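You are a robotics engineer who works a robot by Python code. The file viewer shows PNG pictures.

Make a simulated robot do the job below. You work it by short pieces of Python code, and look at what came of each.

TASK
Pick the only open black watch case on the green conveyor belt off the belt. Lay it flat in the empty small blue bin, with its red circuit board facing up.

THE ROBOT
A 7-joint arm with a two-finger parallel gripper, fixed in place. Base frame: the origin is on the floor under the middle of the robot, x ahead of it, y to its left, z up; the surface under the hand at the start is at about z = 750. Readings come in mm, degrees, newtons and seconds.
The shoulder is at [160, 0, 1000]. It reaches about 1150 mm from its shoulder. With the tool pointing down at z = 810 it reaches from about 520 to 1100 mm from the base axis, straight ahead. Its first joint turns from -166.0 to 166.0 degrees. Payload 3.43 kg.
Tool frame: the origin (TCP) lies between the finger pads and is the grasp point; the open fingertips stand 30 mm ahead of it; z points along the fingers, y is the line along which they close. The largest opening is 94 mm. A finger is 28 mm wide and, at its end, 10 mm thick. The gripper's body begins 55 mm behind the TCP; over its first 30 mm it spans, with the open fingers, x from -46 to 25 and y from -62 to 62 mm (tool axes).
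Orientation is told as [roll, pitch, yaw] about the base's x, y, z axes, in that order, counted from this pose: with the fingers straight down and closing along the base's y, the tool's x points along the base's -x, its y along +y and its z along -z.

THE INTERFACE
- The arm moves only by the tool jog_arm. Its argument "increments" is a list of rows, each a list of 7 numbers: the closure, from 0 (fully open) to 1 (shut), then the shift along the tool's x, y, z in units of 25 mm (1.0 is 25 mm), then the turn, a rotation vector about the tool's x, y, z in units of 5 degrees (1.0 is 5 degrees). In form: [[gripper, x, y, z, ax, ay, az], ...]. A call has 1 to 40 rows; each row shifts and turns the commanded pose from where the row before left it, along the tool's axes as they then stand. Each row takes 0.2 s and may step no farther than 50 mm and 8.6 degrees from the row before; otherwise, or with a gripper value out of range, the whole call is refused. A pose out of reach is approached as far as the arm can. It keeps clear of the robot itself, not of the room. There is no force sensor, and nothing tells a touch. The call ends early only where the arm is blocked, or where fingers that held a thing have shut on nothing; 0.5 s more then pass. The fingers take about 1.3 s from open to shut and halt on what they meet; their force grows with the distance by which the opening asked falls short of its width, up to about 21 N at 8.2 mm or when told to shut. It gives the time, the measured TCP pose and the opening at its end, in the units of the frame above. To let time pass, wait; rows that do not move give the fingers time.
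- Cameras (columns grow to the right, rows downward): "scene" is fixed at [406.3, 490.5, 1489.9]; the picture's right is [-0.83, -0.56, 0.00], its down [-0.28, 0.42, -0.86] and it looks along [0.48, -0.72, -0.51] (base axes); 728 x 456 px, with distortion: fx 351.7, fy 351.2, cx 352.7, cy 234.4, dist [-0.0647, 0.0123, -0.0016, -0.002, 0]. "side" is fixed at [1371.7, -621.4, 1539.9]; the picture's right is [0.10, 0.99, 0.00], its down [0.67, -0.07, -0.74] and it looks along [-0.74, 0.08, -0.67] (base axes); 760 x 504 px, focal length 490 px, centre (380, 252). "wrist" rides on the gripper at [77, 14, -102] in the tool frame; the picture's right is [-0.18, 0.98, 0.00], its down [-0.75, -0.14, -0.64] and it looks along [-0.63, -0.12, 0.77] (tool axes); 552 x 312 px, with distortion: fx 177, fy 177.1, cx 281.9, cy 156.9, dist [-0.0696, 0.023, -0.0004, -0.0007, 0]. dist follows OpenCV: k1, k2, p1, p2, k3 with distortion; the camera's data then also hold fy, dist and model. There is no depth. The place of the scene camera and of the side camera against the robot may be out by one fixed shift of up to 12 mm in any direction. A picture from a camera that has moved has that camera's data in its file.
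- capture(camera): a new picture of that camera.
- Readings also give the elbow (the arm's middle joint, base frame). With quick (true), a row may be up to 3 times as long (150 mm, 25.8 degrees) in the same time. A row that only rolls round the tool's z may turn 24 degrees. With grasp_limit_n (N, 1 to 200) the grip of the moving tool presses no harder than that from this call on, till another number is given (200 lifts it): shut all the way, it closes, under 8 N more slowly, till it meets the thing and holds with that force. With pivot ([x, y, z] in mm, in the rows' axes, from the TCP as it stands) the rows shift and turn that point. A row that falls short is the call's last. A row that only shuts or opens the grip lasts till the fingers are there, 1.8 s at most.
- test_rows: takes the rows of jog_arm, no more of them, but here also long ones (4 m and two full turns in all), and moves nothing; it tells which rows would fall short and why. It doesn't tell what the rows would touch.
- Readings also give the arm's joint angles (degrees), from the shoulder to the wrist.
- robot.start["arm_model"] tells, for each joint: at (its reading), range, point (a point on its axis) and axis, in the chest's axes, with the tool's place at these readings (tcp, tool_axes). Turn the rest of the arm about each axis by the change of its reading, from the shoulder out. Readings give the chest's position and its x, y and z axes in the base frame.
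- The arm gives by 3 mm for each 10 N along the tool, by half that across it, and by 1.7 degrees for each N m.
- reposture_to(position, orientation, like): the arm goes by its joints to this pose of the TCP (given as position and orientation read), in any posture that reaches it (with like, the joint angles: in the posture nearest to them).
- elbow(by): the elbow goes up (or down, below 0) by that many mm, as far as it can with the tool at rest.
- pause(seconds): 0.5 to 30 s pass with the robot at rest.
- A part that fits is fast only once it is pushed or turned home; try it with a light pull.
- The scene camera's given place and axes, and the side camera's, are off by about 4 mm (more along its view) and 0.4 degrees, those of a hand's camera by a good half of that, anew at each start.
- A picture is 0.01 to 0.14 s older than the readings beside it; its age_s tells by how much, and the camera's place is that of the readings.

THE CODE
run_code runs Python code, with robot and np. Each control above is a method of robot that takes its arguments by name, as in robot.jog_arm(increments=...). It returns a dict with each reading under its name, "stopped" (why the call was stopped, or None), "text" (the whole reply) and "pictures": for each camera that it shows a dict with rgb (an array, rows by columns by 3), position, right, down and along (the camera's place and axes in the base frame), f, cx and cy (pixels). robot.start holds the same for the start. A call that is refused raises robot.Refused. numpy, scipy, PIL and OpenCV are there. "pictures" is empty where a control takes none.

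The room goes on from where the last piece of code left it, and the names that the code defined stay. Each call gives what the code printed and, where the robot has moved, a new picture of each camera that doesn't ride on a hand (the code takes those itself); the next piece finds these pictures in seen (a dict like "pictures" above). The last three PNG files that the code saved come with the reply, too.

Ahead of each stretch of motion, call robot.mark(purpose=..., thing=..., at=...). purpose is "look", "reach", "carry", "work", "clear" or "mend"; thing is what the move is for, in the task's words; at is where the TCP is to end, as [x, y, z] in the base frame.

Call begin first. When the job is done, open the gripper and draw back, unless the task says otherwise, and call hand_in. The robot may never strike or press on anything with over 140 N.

Request:
begin()

```text
The code runs in /workdir/runs/start0.
time: 0.0
position: [110.6, -512.5, 1088.9]
orientation: [0.0, 0.0, 0.1]
finger_gap: 93.9
joint angles: [95.8, 8.2, 0.1, 112.9, 0.0, 58.8, -95.7]
elbow: [152.0, -113.3, 1490.0]
chest position: [160.5, 0.1, 997.3]
chest axes: [[1.0, 0.0, -0.0003], [0.0, 1.0, 0.0], [0.0003, 0.0, 1.0]]
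at 0 s; pictures: scene, side
```

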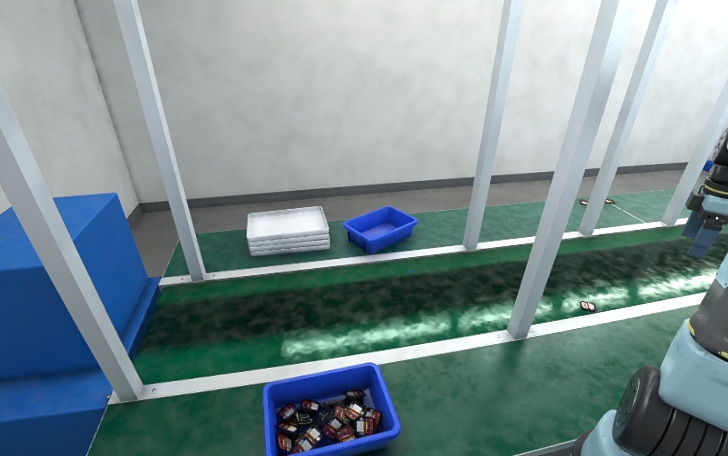

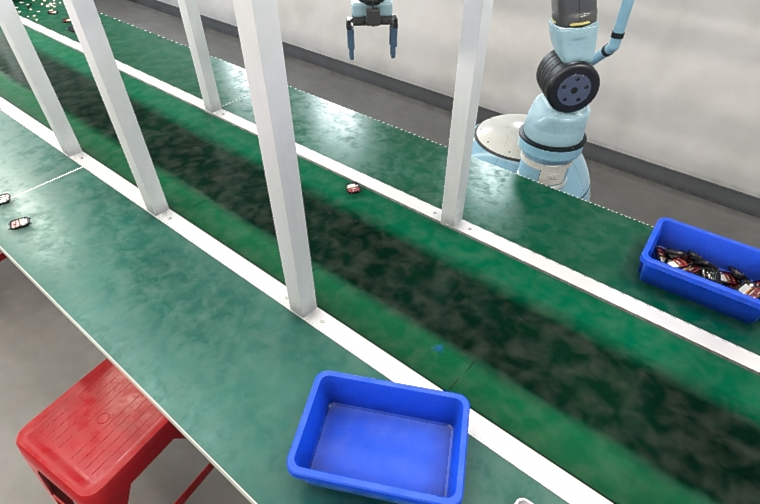

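```python
from PIL import Image
s=robot.start
for k,v in s.items():
    if k!='pictures': print(k, v)
for c,p in s['pictures'].items():
    print(c,{k:v for k,v in p.items() if k!='rgb'})
    Image.fromarray(p['rgb']).save(f'start_{c}.png')
def crop(p,box,sc,name):
    im=Image.fromarray(p['rgb']).crop(box); im=im.resize((im.width*sc,im.height*sc),Image.BICUBIC); im.save(name)
crop(s['pictures']['side'],(323,168,383,208),12,'a.png')
crop(s['pictures']['scene'],(557,286,617,326),12,'b.png')
```

```text
stopped None
text time: 0.0
position: [110.6, -512.5, 1088.9]
orientation: [0.0, 0.0, 0.1]
finger_gap: 93.9
joint angles: [95.8, 8.2, 0.1, 112.9, 0.0, 58.8, -95.7]
elbow: [152.0, -113.3, 1490.0]
chest position: [160.5, 0.1, 997.3]
chest axes: [[1.0, 0.0, -0.0003], [0.0, 1.0, 0.0], [0.0003, 0.0, 1.0]]
time 0.0
position [110.6, -512.5, 1088.9]
orientation [0.0, 0.0, 0.1]
finger_gap 93.9
joint angles [95.8, 8.2, 0.1, 112.9, 0.0, 58.8, -95.7]
elbow [152.0, -113.3, 1490.0]
chest position [160.5, 0.1, 997.3]
chest axes [[1.0, 0.0, -0.0003], [0.0, 1.0, 0.0], [0.0003, 0.0, 1.0]]
arm_model {'at': [95.85, 8.25, 0.14, 112.93, -0.03, 58.82, -95.69], 'range': [[-164.0, 164.0], [-84.0, 118.0], [-147.0, 147.0], [2.0, 147.0], [-164.0, 164.0], [-115.0, 115.0], [-172.0, 172.0]], 'point': [[-0.2, 0.0, -158.5], [-0.3, 0.0, 1.5], [-2.5, -21.3, 149.4], [-11.9, -113.2, 488.4], [-26.1, -255.7, 451.9], [-51.5, -511.5, 296.4], [-51.5, -511.5, 226.4]], 'axis': [[0.0003, 0.0, -1.0], [0.9948, -0.1019, 0.0003], [-0.0149, -0.1427, 0.9897], [0.995, -0.0994, 0.0006], [-0.0847, -0.8514, -0.5176], [0.9951, -0.0991, 0.0002], [0.0002, -0.0001, -1.0]], 'slides': [False, False, False, False, False, False, False], 'tcp': [-51.5, -511.5, 91.4], 'tool_axes': [[-1.0, -0.0001, -0.0002], [-0.0001, 1.0, -0.0001], [0.0002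, -0.0001, -1.0]]}
scene {'position': array([ 406.3,  490.5, 1489.9]), 'right': array([-0.8308, -0.5566,  0.    ]), 'down': array([-0.2813,  0.4198, -0.8629]), 'along': array([ 0.4803, -0.7169, -0.5053]), 'f': 351.7, 'cx': 352.7, 'cy': 234.4, 'fy': 351.2, 'dist': array([-0.0647,  0.0123, -0.0016, -0.002 ,  0.    ]), 'model': 'radial', 'age_s': 0.098}
wrist {'position': array([  33.5, -497.7, 1191.2]), 'right': array([ 0.1841,  0.9829, -0.0018]), 'down': array([ 0.7535, -0.14  ,  0.6424]), 'along': array([ 0.6311, -0.1196, -0.7664]), 'f': 177.0, 'cx': 281.9, 'cy': 156.9, 'fy': 177.1, 'dist': array([-0.0696,  0.023 , -0.0004, -0.0007,  0.    ]), 'model': 'radial', 'age_s': 0.018}
side {'position': array([1371.7, -621.4, 1539.9]), 'right': array([0.1043, 0.9945, 0.    ]), 'down': array([ 0.6677, -0.07  , -0.7411]), 'along': array([-0.7371,  0.0773, -0.6714]), 'f': 490.5, 'cx': 380.0, 'cy': 252.0, 'age_s': 0.066}
at 0 s; pictures: start_side.png, a.png, b.png
```

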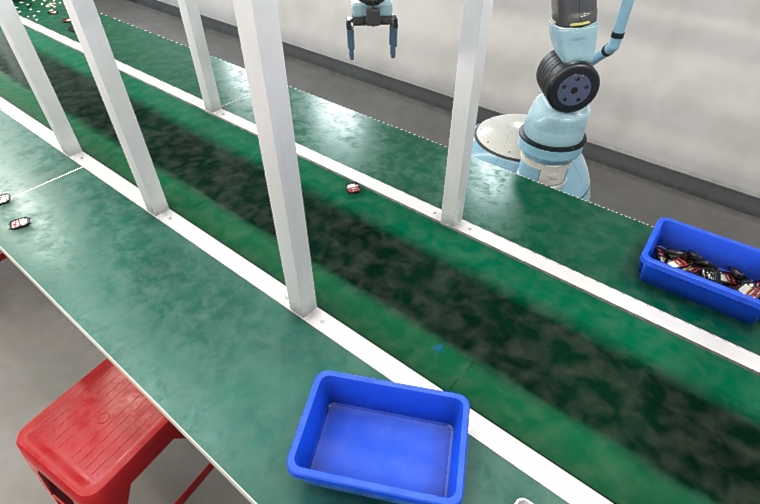

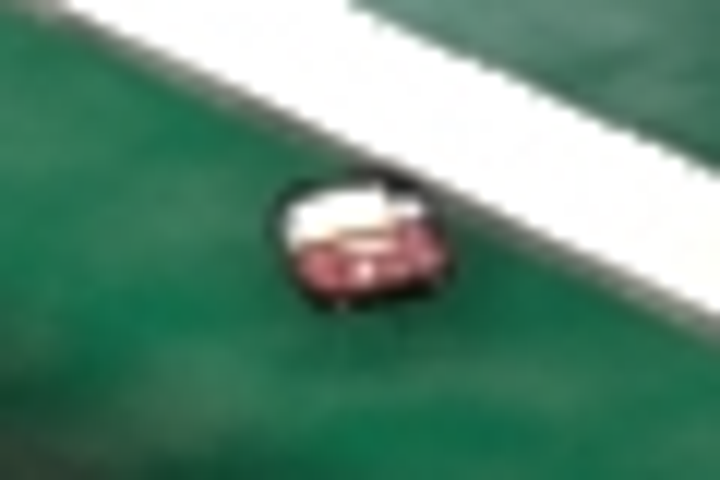

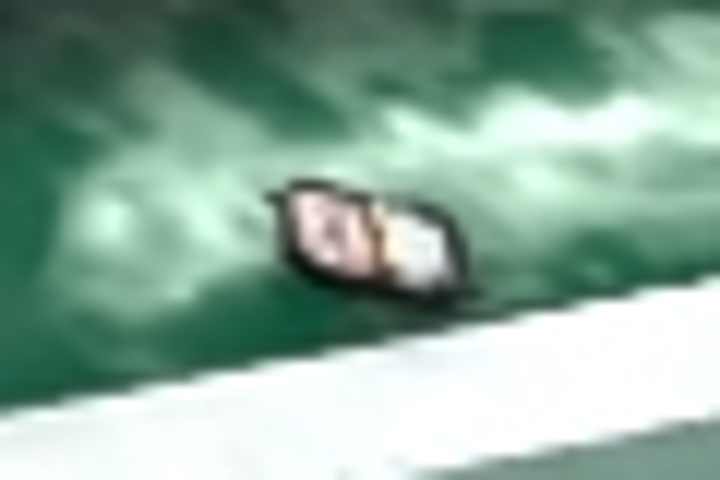

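```python
import cv2, time
def ray(p,u,v):
    K=np.array([[p['f'],0,p['cx']],[0,p.get('fy',p['f']),p['cy']],[0,0,1.]])
    d=p.get('dist',np.zeros(5))
    n=cv2.undistortPointsIter(np.array([[[u,v]]],float),K,np.array(d,float),None,None,(3,50,1e-10))[0,0]
    r=n[0]*p['right']+n[1]*p['down']+p['along']
    return np.array(p['position'],float), r/np.linalg.norm(r)
def onz(p,u,v,z):
    o,r=ray(p,u,v); return o+r*(z-o[2])/r[2]
def tri(*obs):
    A=np.zeros((3,3));b=np.zeros(3);R=[]
    for p,u,v in obs:
        o,r=ray(p,u,v);M=np.eye(3)-np.outer(r,r);A+=M;b+=M@o;R.append((o,M))
    x=np.linalg.solve(A,b)
    return x.round(1),[round(float(np.linalg.norm(M@(x-o))),1) for o,M in R]
def proj(p,X):
    X=np.atleast_2d(np.array(X,float))-p['position']
    c=np.stack([X@p['right'],X@p['down'],X@p['along']],1)
    K=np.array([[p['f'],0,p['cx']],[0,p.get('fy',p['f']),p['cy']],[0,0,1.]])
    return cv2.projectPoints(c,np.zeros(3),np.zeros(3),K,np.array(p.get('dist',np.zeros(5)),float))[0][:,0]
P0=s['pictures']
print(tri((P0['side'],352.7,187.7),(P0['scene'],587.3,305.7)))
r1=robot.capture(camera='side'); print(r1['text'])
r2=robot.capture(camera='wrist'); print(r2['time'])
crop(r1['pictures']['side'],(323,168,383,208),12,'a.png')
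crop(r2['pictures']['wrist'],(0,0,552,312),3,'w.png')
crop(P0['wrist'],(0,0,552,312),3,'w0.png')
```

```text
(array([ 244.8, -579.8,  762.3]), [1.5, 1.5])
taken
Traceback (most recent call last):
  File "code2", line 25, in <module>
    r2=robot.capture(camera='wrist'); print(r2['time'])
                                            ~~^^^^^^^^
KeyError: 'time'
at 0 s; pictures: none, as the robot has not moved
```

```python
print(r2.keys())
crop(r1['pictures']['side'],(323,168,383,208),12,'a.png')
crop(r2['pictures']['wrist'],(0,0,552,312),3,'w.png')
crop(P0['wrist'],(0,0,552,312),3,'w0.png')
```

```text
dict_keys(['stopped', 'text', 'taken', 'pictures'])
at 0 s; pictures: a.png, w.png, w0.png
```

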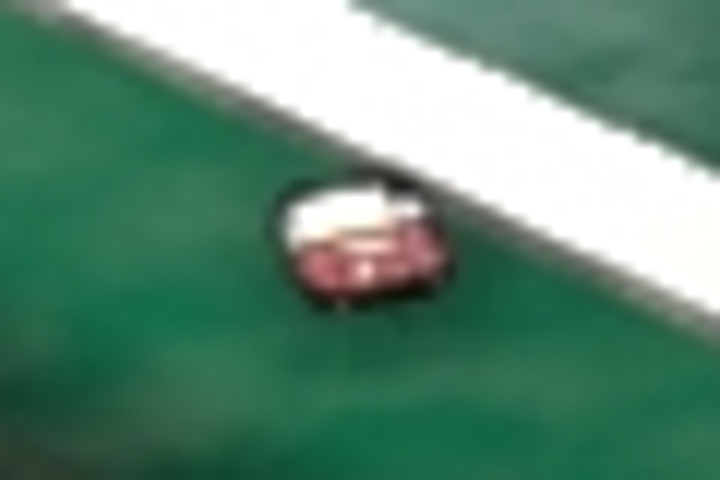

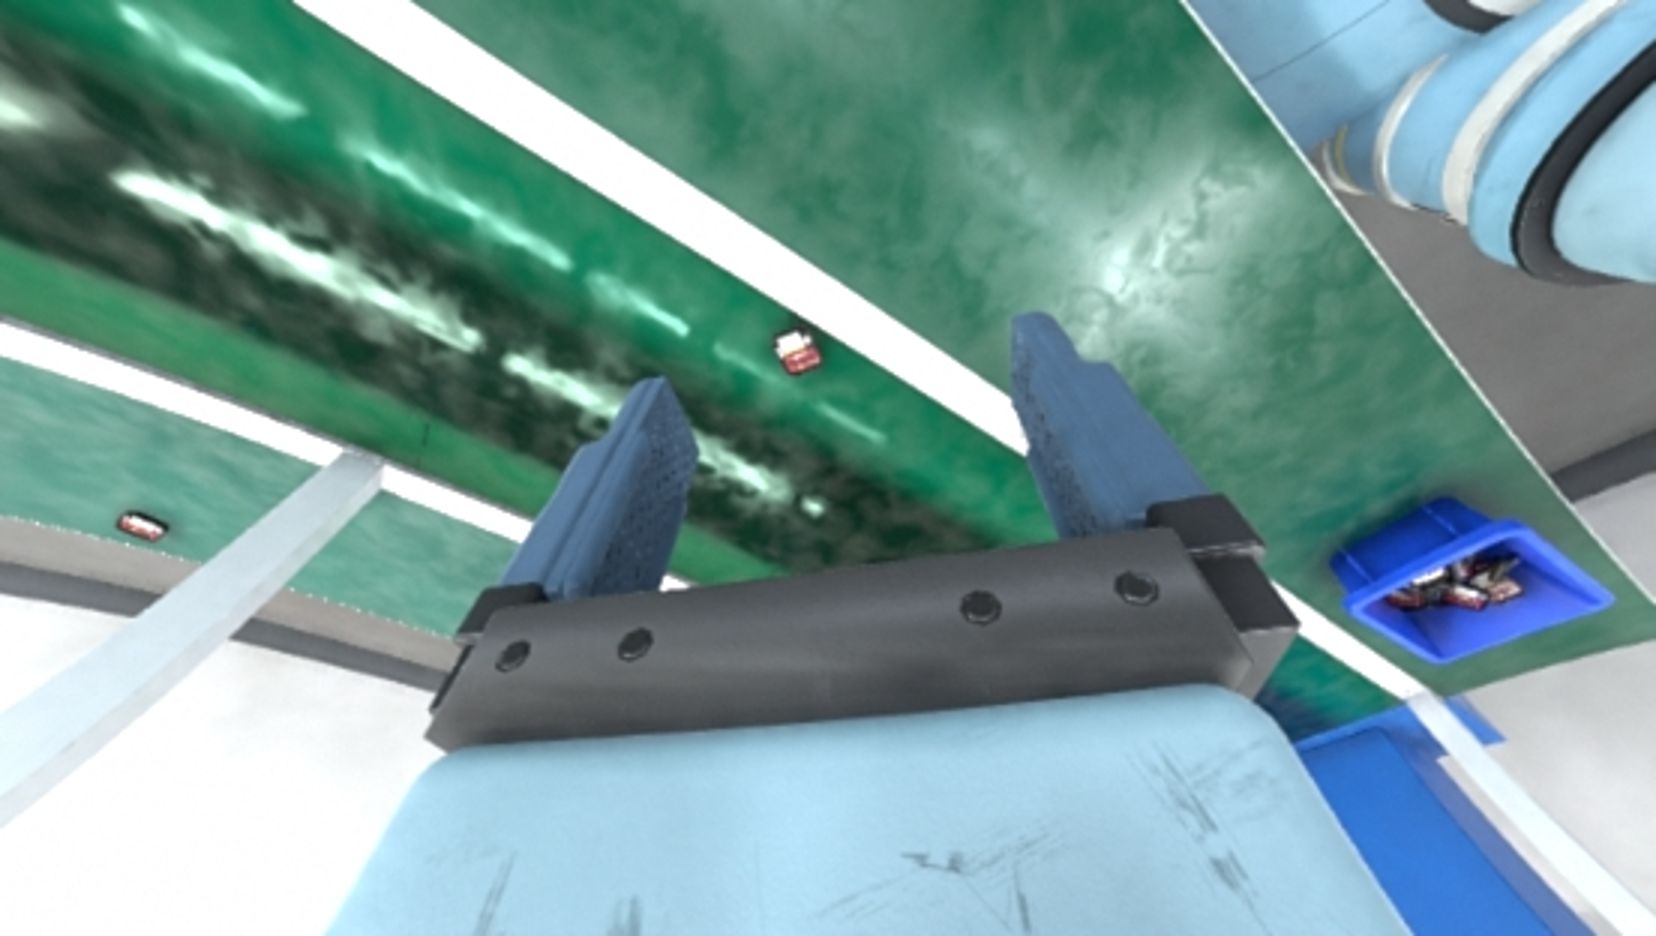

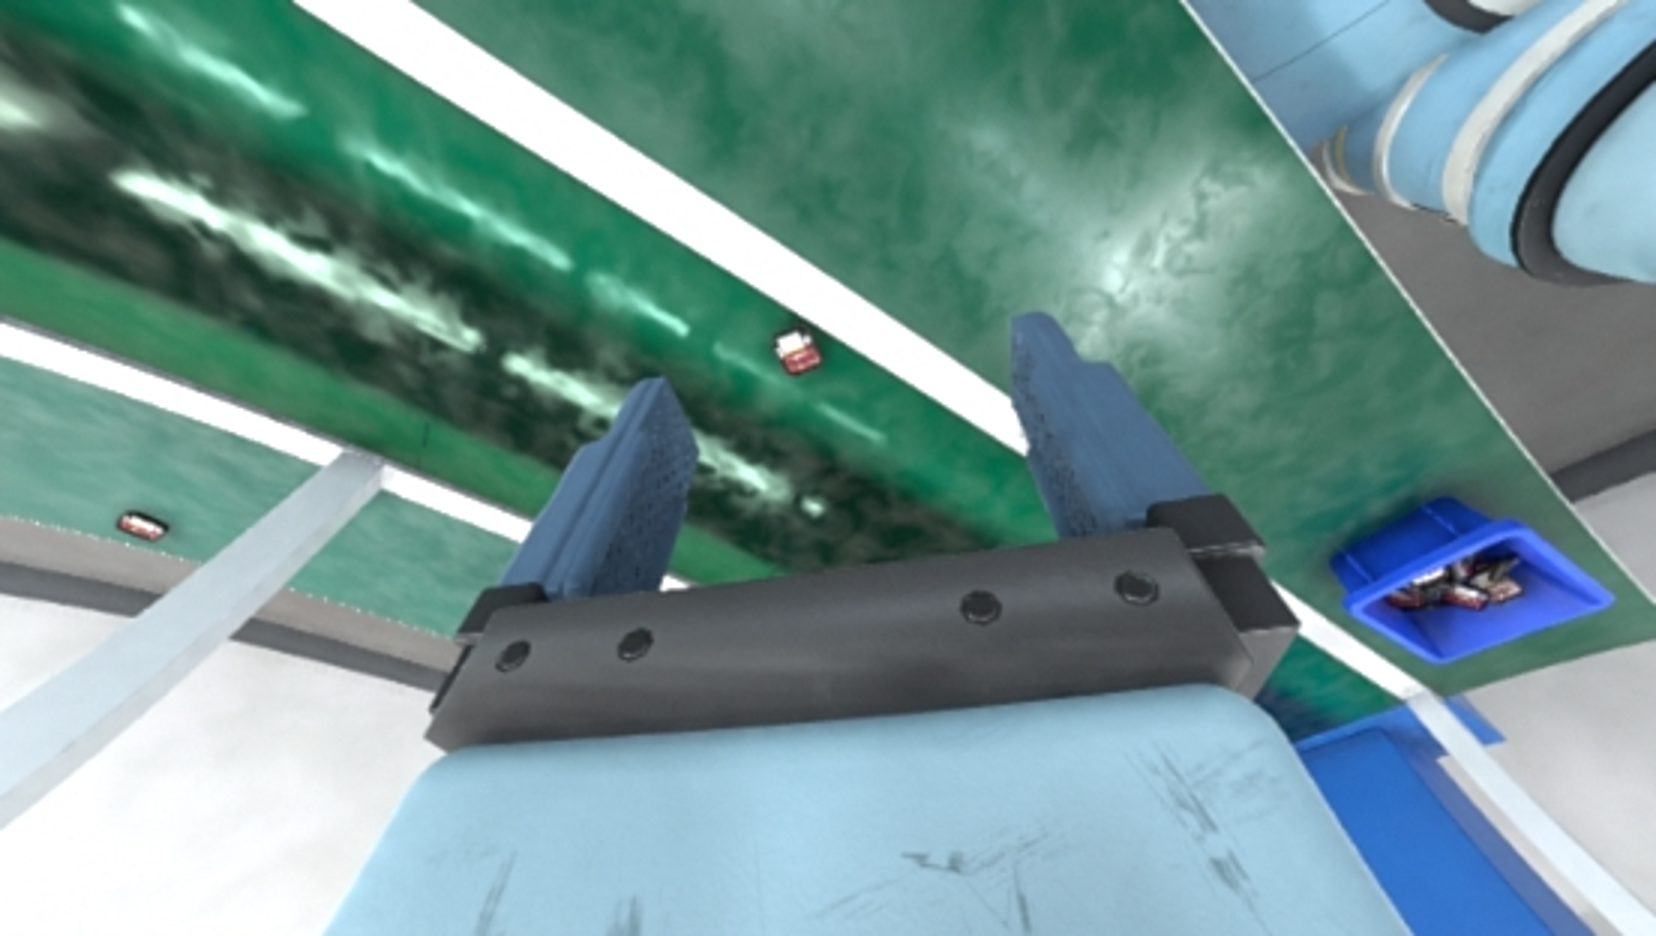

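```python
from PIL import ImageDraw
def gcrop(p,box,sc,name,step=20,pts=None):
    im=Image.fromarray(p['rgb']).crop(box); im=im.resize((im.width*sc,im.height*sc),Image.BICUBIC)
    d=ImageDraw.Draw(im)
    for u in range((box[0]//step+1)*step,box[2],step):
        x=(u-box[0]+.5)*sc; d.line([(x,0),(x,8)],fill='yellow'); d.text((x+2,8),str(u),fill='red')
        for v in range((box[1]//step+1)*step,box[3],step):
            y=(v-box[1]+.5)*sc; d.ellipse([x-1,y-1,x+1,y+1],fill='yellow')
    for v in range((box[1]//step+1)*step,box[3],step):
        y=(v-box[1]+.5)*sc; d.line([(0,y),(8,y)],fill='yellow'); d.text((10,y-4),str(v),fill='red')
    if pts is not None:
        for u,v in pts:
            x=(u-box[0]+.5)*sc;y=(v-box[1]+.5)*sc; d.ellipse([x-2,y-2,x+2,y+2],fill='magenta')
    im.save(name)
gcrop(P0['side'],(270,280,500,504),5,'a.png')
gcrop(P0['scene'],(330,180,620,350),5,'b.png')
gcrop(P0['side'],(0,0,500,330),3,'c.png')
```

```text
at 0 s; pictures: a.png, b.png, c.png
```

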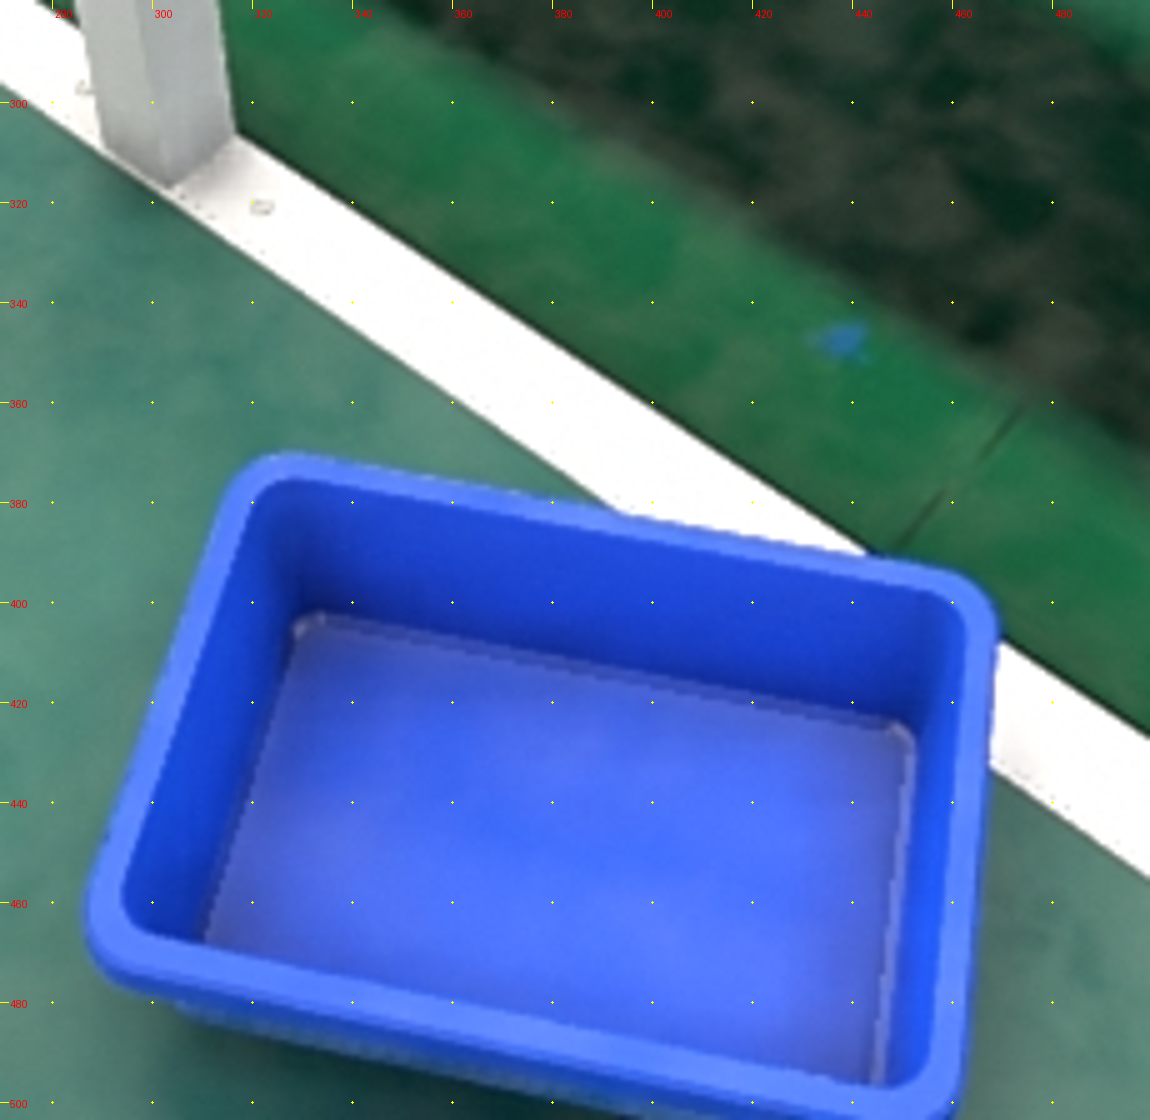

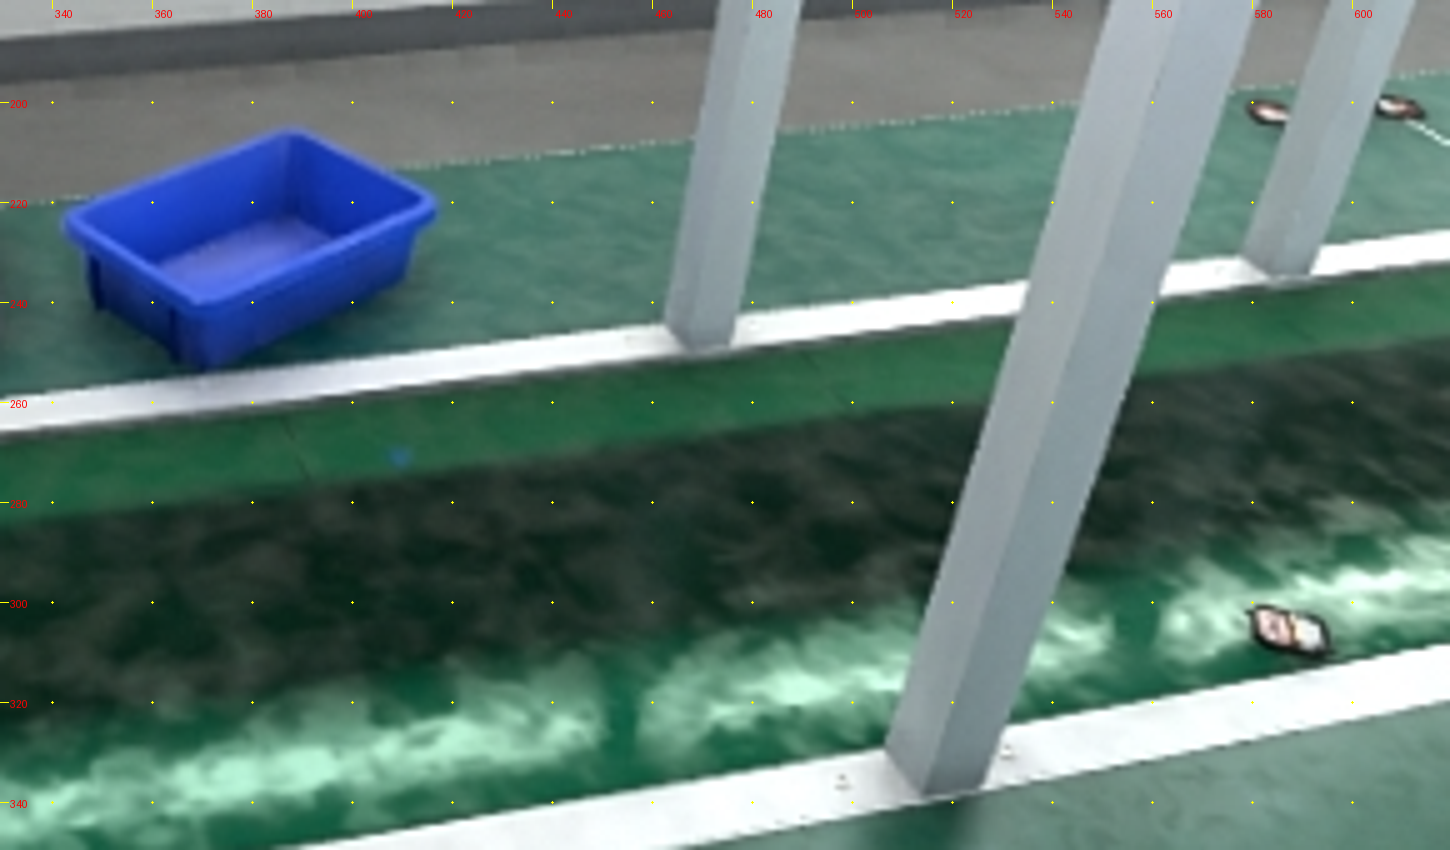

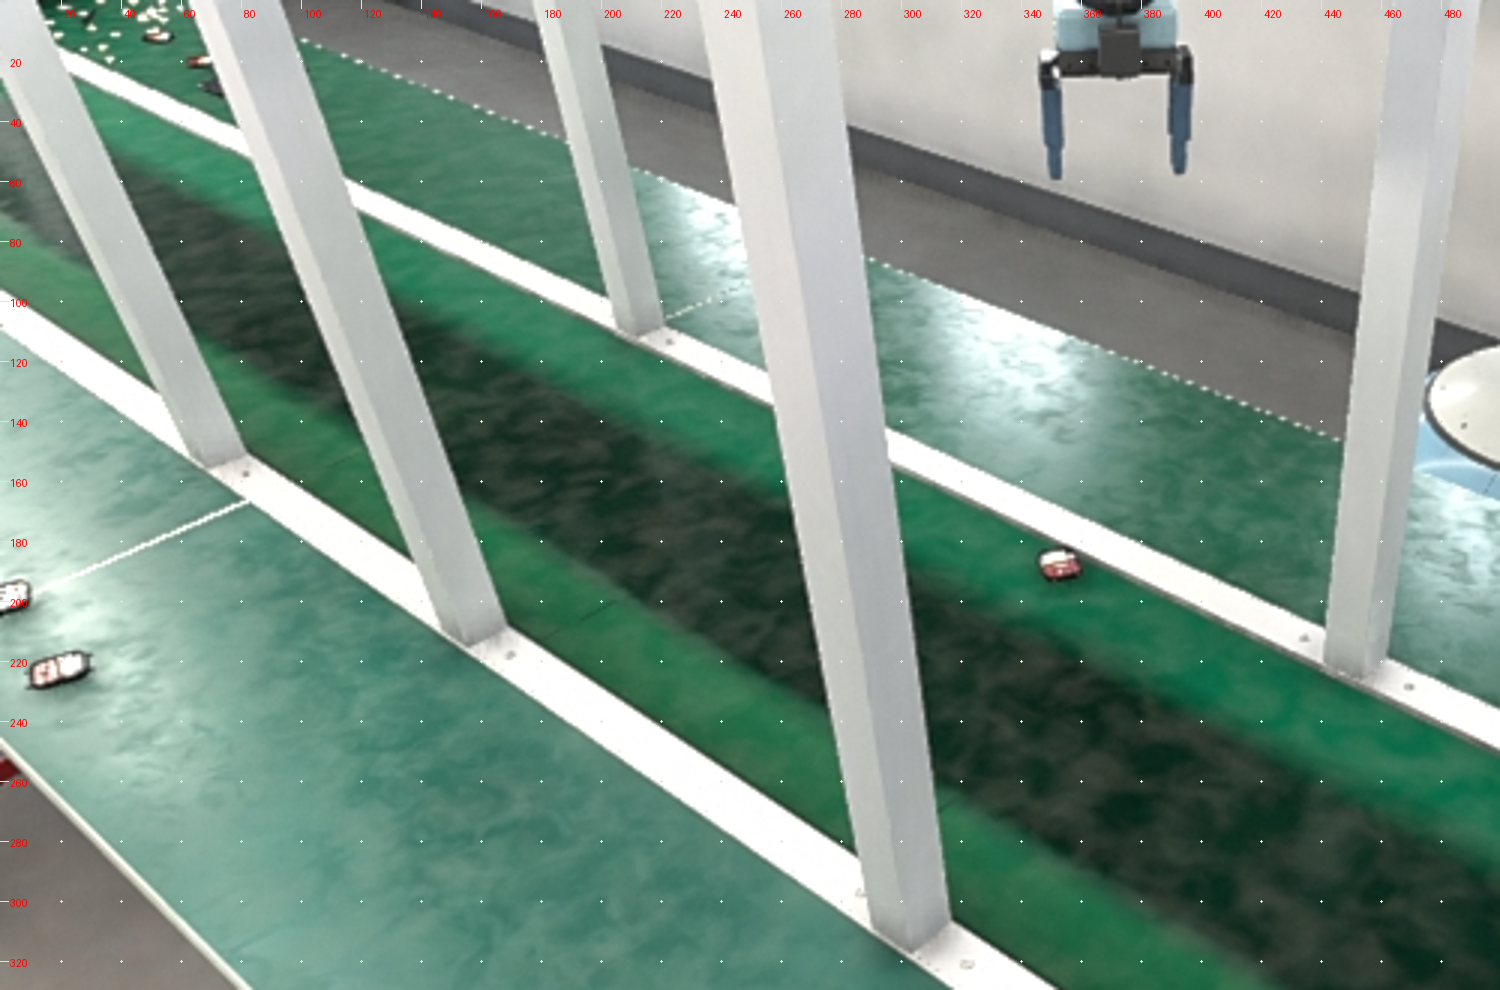

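```python
def ortho(p,z,x0,x1,y0,y1,res,grid=100):
    xs=np.arange(x0,x1,res);ys=np.arange(y1,y0,-res)
    X,Y=np.meshgrid(xs,ys);W=np.stack([X.ravel(),Y.ravel(),np.full(X.size,z)],1)
    c=W-p['position'];cz=c@p['along'];xn=c@p['right']/cz;yn=c@p['down']/cz
    d=p.get('dist',np.zeros(5));r2=xn**2+yn**2;k=1+d[0]*r2+d[1]*r2**2
    xd=xn*k+2*d[2]*xn*yn+d[3]*(r2+2*xn**2);yd=yn*k+d[2]*(r2+2*yn**2)+2*d[3]*xn*yn
    u=p['f']*xd+p['cx'];v=p.get('fy',p['f'])*yd+p['cy'];u[cz<=0]=-9
    im=cv2.remap(p['rgb'],u.reshape(X.shape).astype('f4'),v.reshape(X.shape).astype('f4'),cv2.INTER_CUBIC)
    im=Image.fromarray(im);dr=ImageDraw.Draw(im)
    for x in np.arange(np.ceil(x0/grid)*grid,x1,grid):
        dr.text(((x-x0)/res,2),str(int(x)),fill='red')
        for y in np.arange(np.ceil(y0/grid)*grid,y1,grid):
            a,b=(x-x0)/res,(y1-y)/res;dr.ellipse([a-1,b-1,a+1,b+1],fill='yellow')
    for y in np.arange(np.ceil(y0/grid)*grid,y1,grid): dr.text((2,(y1-y)/res),str(int(y)),fill='red')
    return im
ortho(P0['side'],755,-300,1300,-1300,300,1.6).save('a.png')
ortho(P0['scene'],755,-300,1300,-1300,300,1.6).save('b.png')
ortho(P0['wrist'],755,-300,1300,-1300,300,1.6).save('c.png')
S,C,W=P0['side'],P0['scene'],P0['wrist']
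print('blue spot',tri((S,438,347.5),(C,409.5,271)))
print('screw1',tri((S,434,212),(C,531,329.5)))
print('screw2',tri((S,469.2,228.3),(C,498,335.7)))
print('case',tri((S,352.7,187.7),(C,587.3,305.7),(W,265.3,116.5)))
print('case',tri((S,352.7,187.7),(W,265.3,116.5)))
print('case',tri((C,587.3,305.7),(W,265.3,116.5)))
print('bin',tri((S,320,372),(C,416.5,220)),tri((S,467,397),(C,369.5,240)),tri((S,289,470),(C,388,205.5)),tri((S,459,502),(C,343,223)))
```

```text
blue spot (array([ 797.4, -448.2,  755.4]), [2.3, 2.3])
screw1 (array([ 377.6, -376.8,  762.4]), [1.0, 1.0])
screw2 (array([ 452.2, -301.7,  762.2]), [1.1, 1.1])
case (array([ 243. , -581.4,  760.8]), [2.5, 1.8, 1.9])
case (array([ 242.3, -580.9,  759.3]), [1.9, 1.9])
case (array([ 242.6, -583.2,  760.7]), [1.1, 1.1])
bin (array([ 883.2, -673.8,  833.2]), [2.4, 2.4]) (array([ 957.5, -437.8,  834.8]), [1.6, 1.6]) (array([1042.6, -722.4,  833.7]), [5.4, 5.4]) (array([1112.7, -488.3,  834.2]), [4.3, 4.3])
at 0 s; pictures: a.png, b.png, c.png
```

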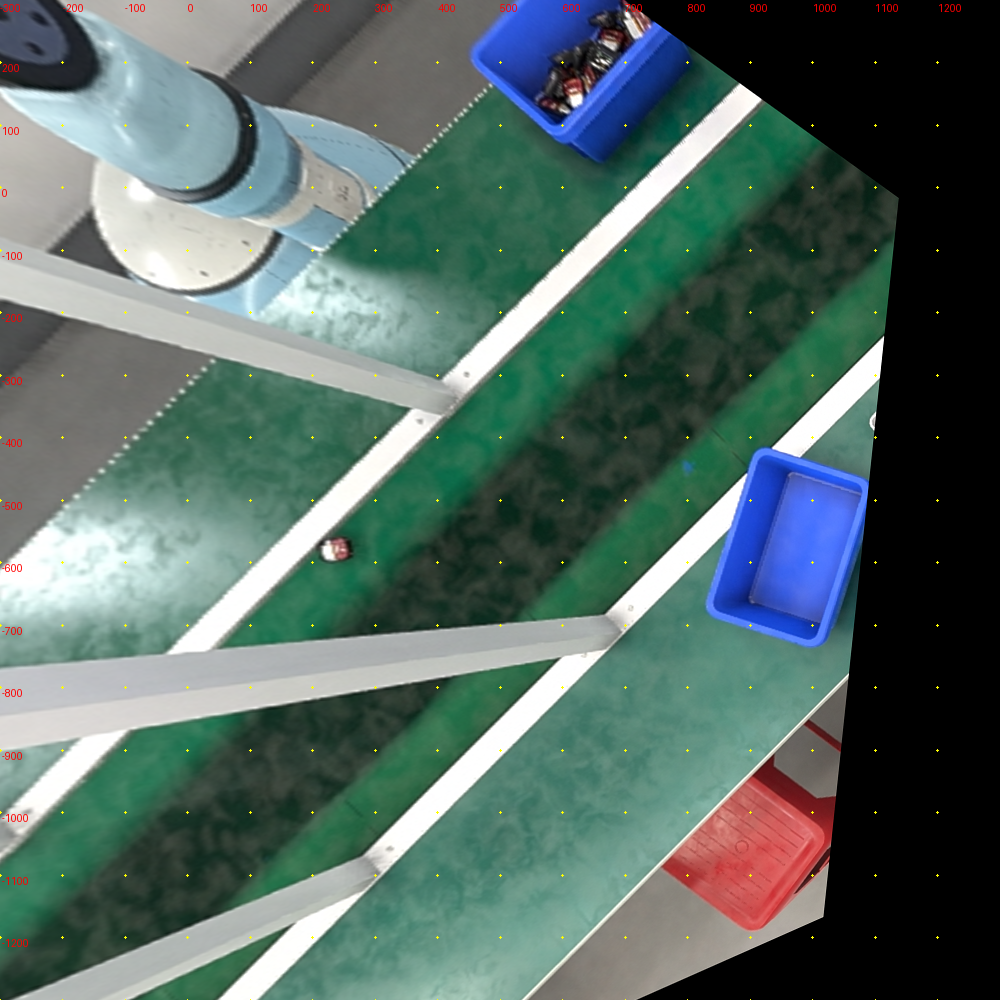

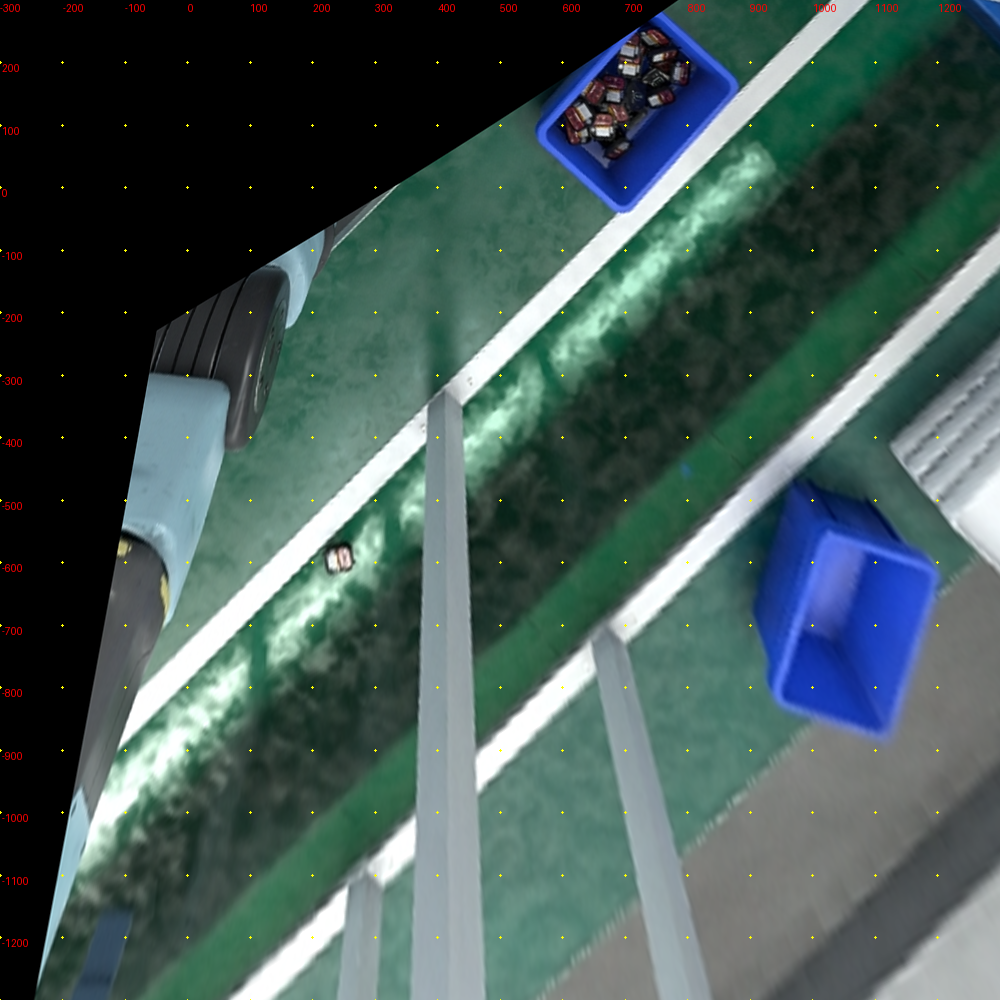

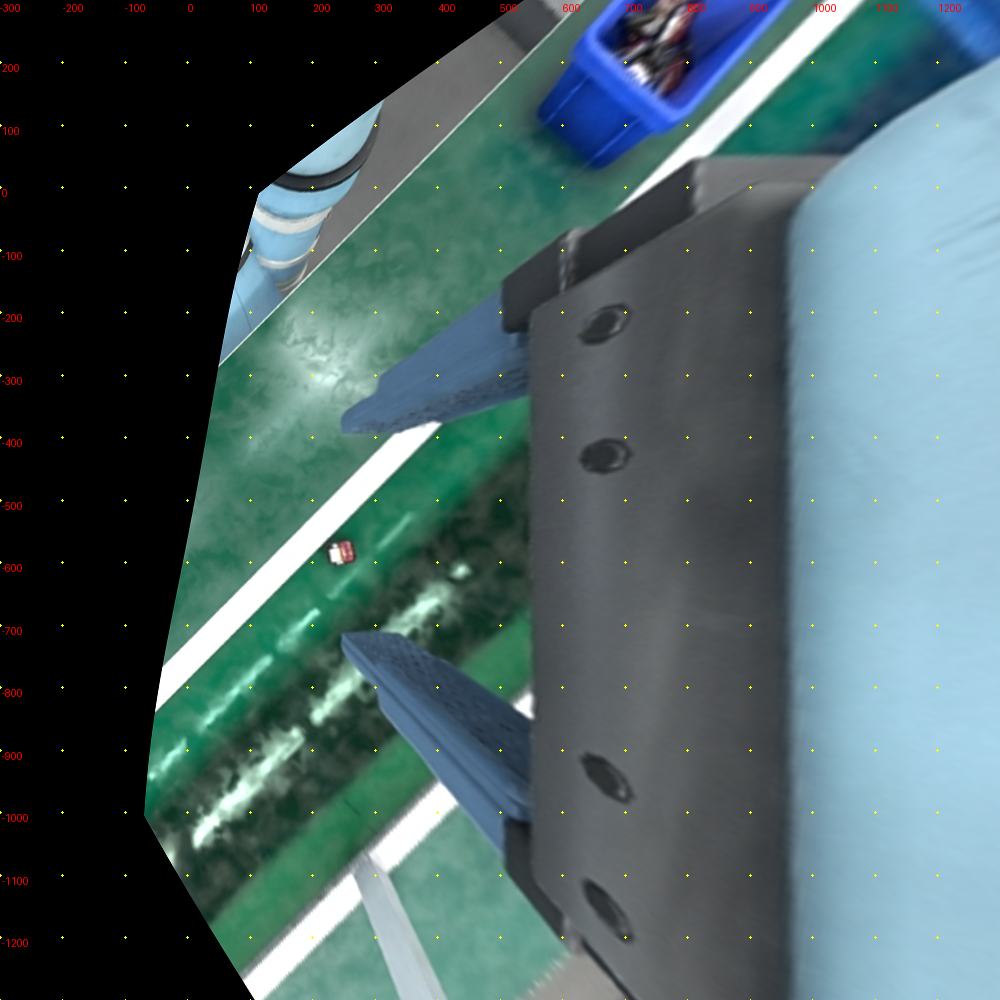

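```python
tcp=np.array(s['position'])
pts=proj(C,[tcp,W['position'],tcp+[0,47,-30],tcp+[0,-47,-30],tcp+[46,0,55],tcp+[-25,62,55]])
print(pts)
gcrop(C,(660,130,728,270),9,'a.png',10,pts)
pts=proj(S,[tcp,W['position'],tcp+[0,47,-30],tcp+[0,-47,-30],tcp+[46,0,55],tcp+[-25,62,55]])
gcrop(S,(335,0,415,70),12,'b.png',10,pts)
ims=[ortho(p,761,180,310,-640,-510,0.25,20) for p in (S,C,W)]
im=Image.new('RGB',(520*3,520))
for i,a in enumerate(ims): im.paste(a,(520*i,0))
im.save('c.png')
```

```text
[[693.19259523 237.254329  ]
 [761.84827441 208.61071912]
 [690.27897179 257.16230729]
 [684.41518272 239.55432124]
 [680.6649871  211.45063803]
 [724.43625315 230.7286045 ]]
at 0 s; pictures: a.png, b.png, c.png
```

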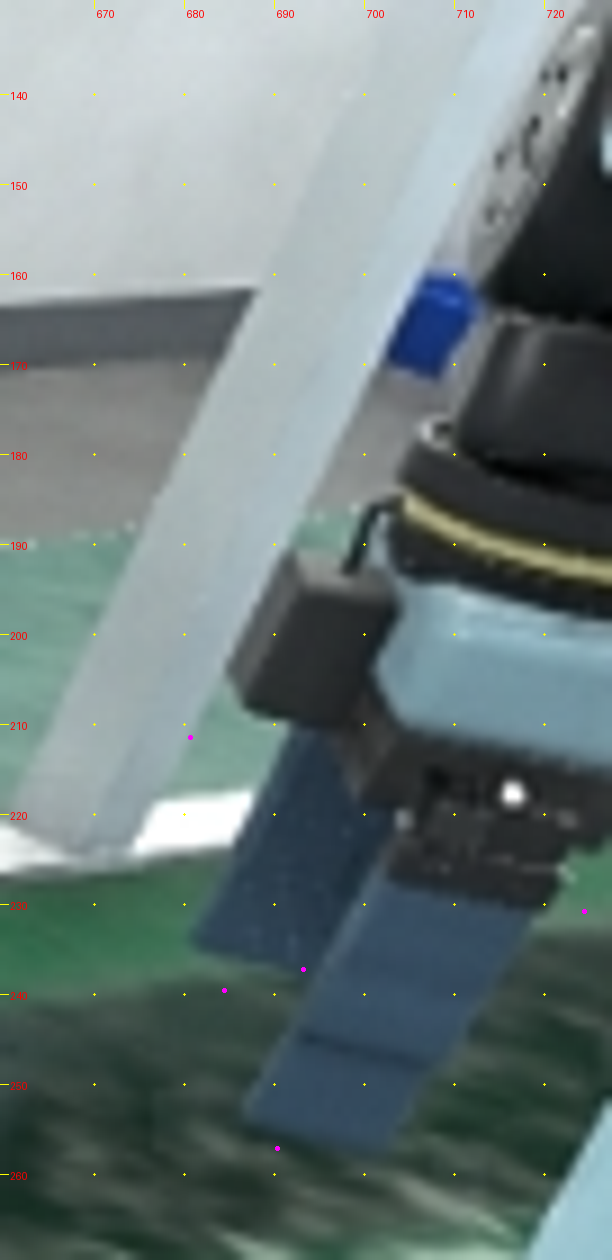

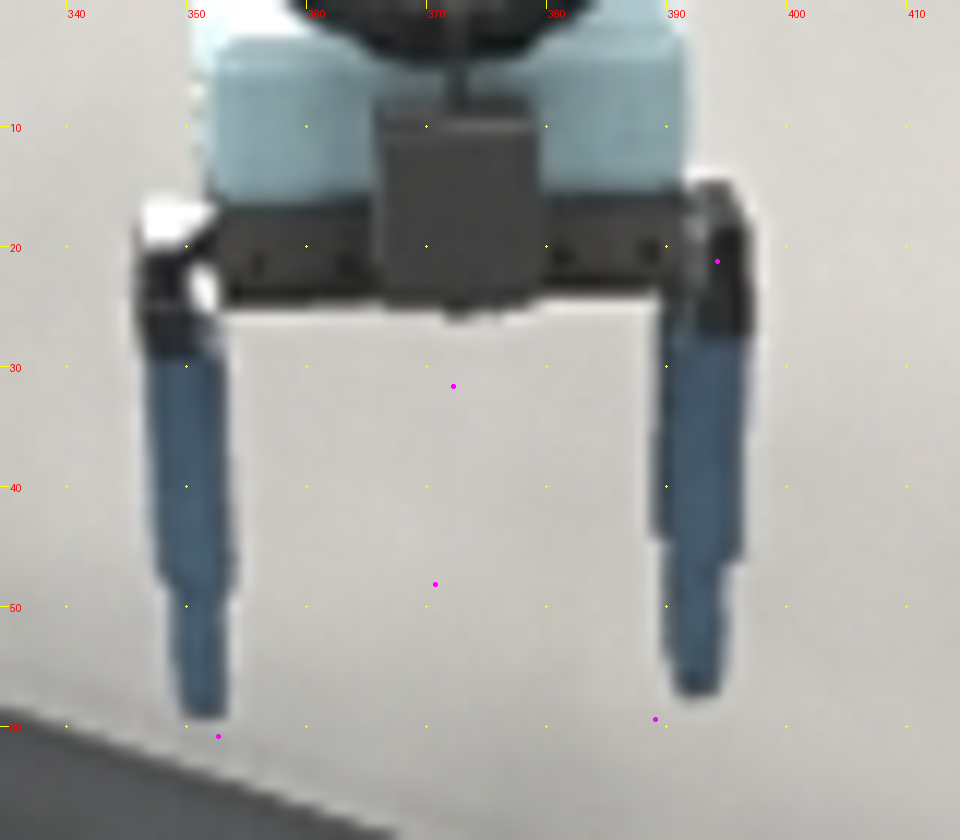

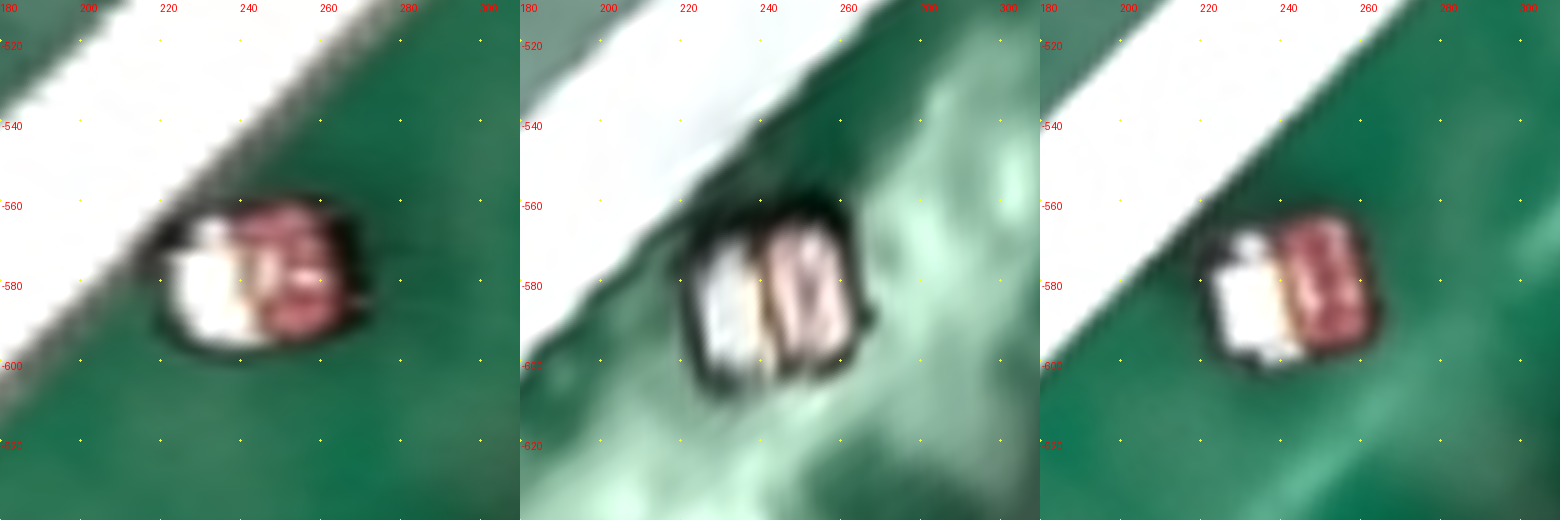

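```python
ims=[ortho(S,834,860,1140,-740,-420,0.5,20),ortho(C,834,860,1140,-740,-420,0.5,20),ortho(S,761,860,1140,-740,-420,0.5,20)]
im=Image.new('RGB',(560*3,640))
for i,a in enumerate(ims): im.paste(a,(560*i,0))
im.save('a.png')
from scipy.spatial.transform import Rotation as Rot, Slerp
R0=np.diag([-1.,1,-1])
def Rof(o): return Rot.from_euler('xyz',o,degrees=True).as_matrix()@R0
def Ryt(yaw,t): return Rof([0,-t,yaw])   # fingers lean toward the heading 'yaw' by t
print(Ryt(0,20)[:,2])
def row(g,p0,Ra,p1,Rb):
    return [float(g)]+list(map(float,Ra.T@(np.array(p1,float)-p0)/25))+list(map(float,Rot.from_matrix(Ra.T@Rb).as_rotvec(degrees=True)/5))
AM=s['arm_model'];CH=np.array(s['chest position']);CA=np.array(s['chest axes']).T
def fk(q):
    R=np.eye(3);t=np.zeros(3);pts=[]
    for i in range(7):
        p=np.array(AM['point'][i]);a=np.array(AM['axis'][i]);a/=np.linalg.norm(a)
        pts.append(CH+CA@(R@p+t))
        Ri=Rot.from_rotvec(a*np.radians(q[i]-AM['at'][i])).as_matrix()
        t=R@(p-Ri@p)+t;R=R@Ri
    return CH+CA@(R@np.array(AM['tcp'])+t),CA@R@np.array(AM['tool_axes']).T,np.array(pts)
print(fk(AM['at']))
p0=np.array(s['position']);Rs=Rof(s['orientation'])
for t in (10,15,18,22):
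  for tgt in ([985,-540,790],[1000,-550,790],[1000,-580,790]):
    way=[(p0,Rs),(np.array([330,-190,1100.]),Ryt(-15,t)),(np.array([900,-480,950.]),Ryt(-30,t)),(np.array(tgt,float),Ryt(-30,t))]
    rows=[row(0,*way[i],*way[i+1]) for i in range(3)]
    print(t,tgt,robot.test_rows(increments=rows)['text'])
```

```text
[ 0.34202014  0.         -0.93969262]
(array([ 109.02742, -511.4    , 1088.71545]), array([[-1.00000006e+00, -1.00030000e-04, -1.00000000e-04],
       [-1.00000000e-04,  1.00000000e+00, -1.00000000e-04],
       [ 1.00000000e-04, -9.99700000e-05, -1.00000006e+00]]), array([[ 1.60252450e+02,  1.00000000e-01,  8.38800060e+02],
       [ 1.60200450e+02,  1.00000000e-01,  9.98800090e+02],
       [ 1.58044820e+02, -2.12000000e+01,  1.14670075e+03],
       [ 1.48746520e+02, -1.13100000e+02,  1.48570357e+03],
       [ 1.34535570e+02, -2.55600000e+02,  1.44920783e+03],
       [ 1.09088920e+02, -5.11400000e+02,  1.29371545e+03],
       [ 1.09067920e+02, -5.11400000e+02,  1.22371545e+03]]))
10 [985, -540, 790] would fall short: row 3 (row 3: the arm is stretched; short by 10.0 mm and 0.0 degrees; no clear posture reaches the last pose from here; it does with the tool turned by [-15.0, -26.0, 0.0] degrees about the base axes)
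10 [1000, -550, 790] would fall short: row 3 (row 3: the arm is stretched; short by 39.0 mm and 0.0 degrees; no clear posture reaches the last pose from here; it does with the tool turned by [-15.0, -26.0, 0.0] degrees about the base axes)
10 [1000, -580, 790] would fall short: row 3 (row 3: the arm is stretched; short by 63.0 mm and 0.0 degrees; no clear posture reaches the last pose from here)
15 [985, -540, 790] every row is in reach
15 [1000, -550, 790] would fall short: row 3 (row 3: the arm is stretched; short by 7.0 mm and 0.0 degrees; no clear posture reaches the last pose from here; it does with the tool turned by [-15.0, -26.0, 0.0] degrees about the base axes)
15 [1000, -580, 790] would fall short: row 3 (row 3: the arm is stretched; short by 33.0 mm and 0.0 degrees; no clear posture reaches the last pose from here; it does with the tool turned by [-15.0, -26.0, 0.0] degrees about the base axes)
18 [985, -540, 790] every row is in reach
18 [1000, -550, 790] every row is in reach
18 [1000, -580, 790] would fall short: row 3 (row 3: the arm is stretched; short by 17.0 mm and 0.0 degrees; no clear posture reaches the last pose from here; it does with the tool turned by [-15.0, -26.0, 0.0] degrees about the base axes)
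22 [985, -540, 790] would fall short: row 1 (row 1: joint 4 at its end (1 is at the shoulder); short by 13.0 mm and 1.0 degrees; another posture of the arm reaches the last pose)
22 [1000, -550, 790] would fall short: row 1 (row 1: joint 4 at its end (1 is at the shoulder); short by 13.0 mm and 1.0 degrees; another posture of the arm reaches the last pose)
22 [1000, -580, 790] would fall short: row 1 (row 1: joint 4 at its end (1 is at the shoulder); short by 13.0 mm and 1.0 degrees; another posture of the arm reaches the last pose)
at 0 s; pictures: scene, side, a.png
```

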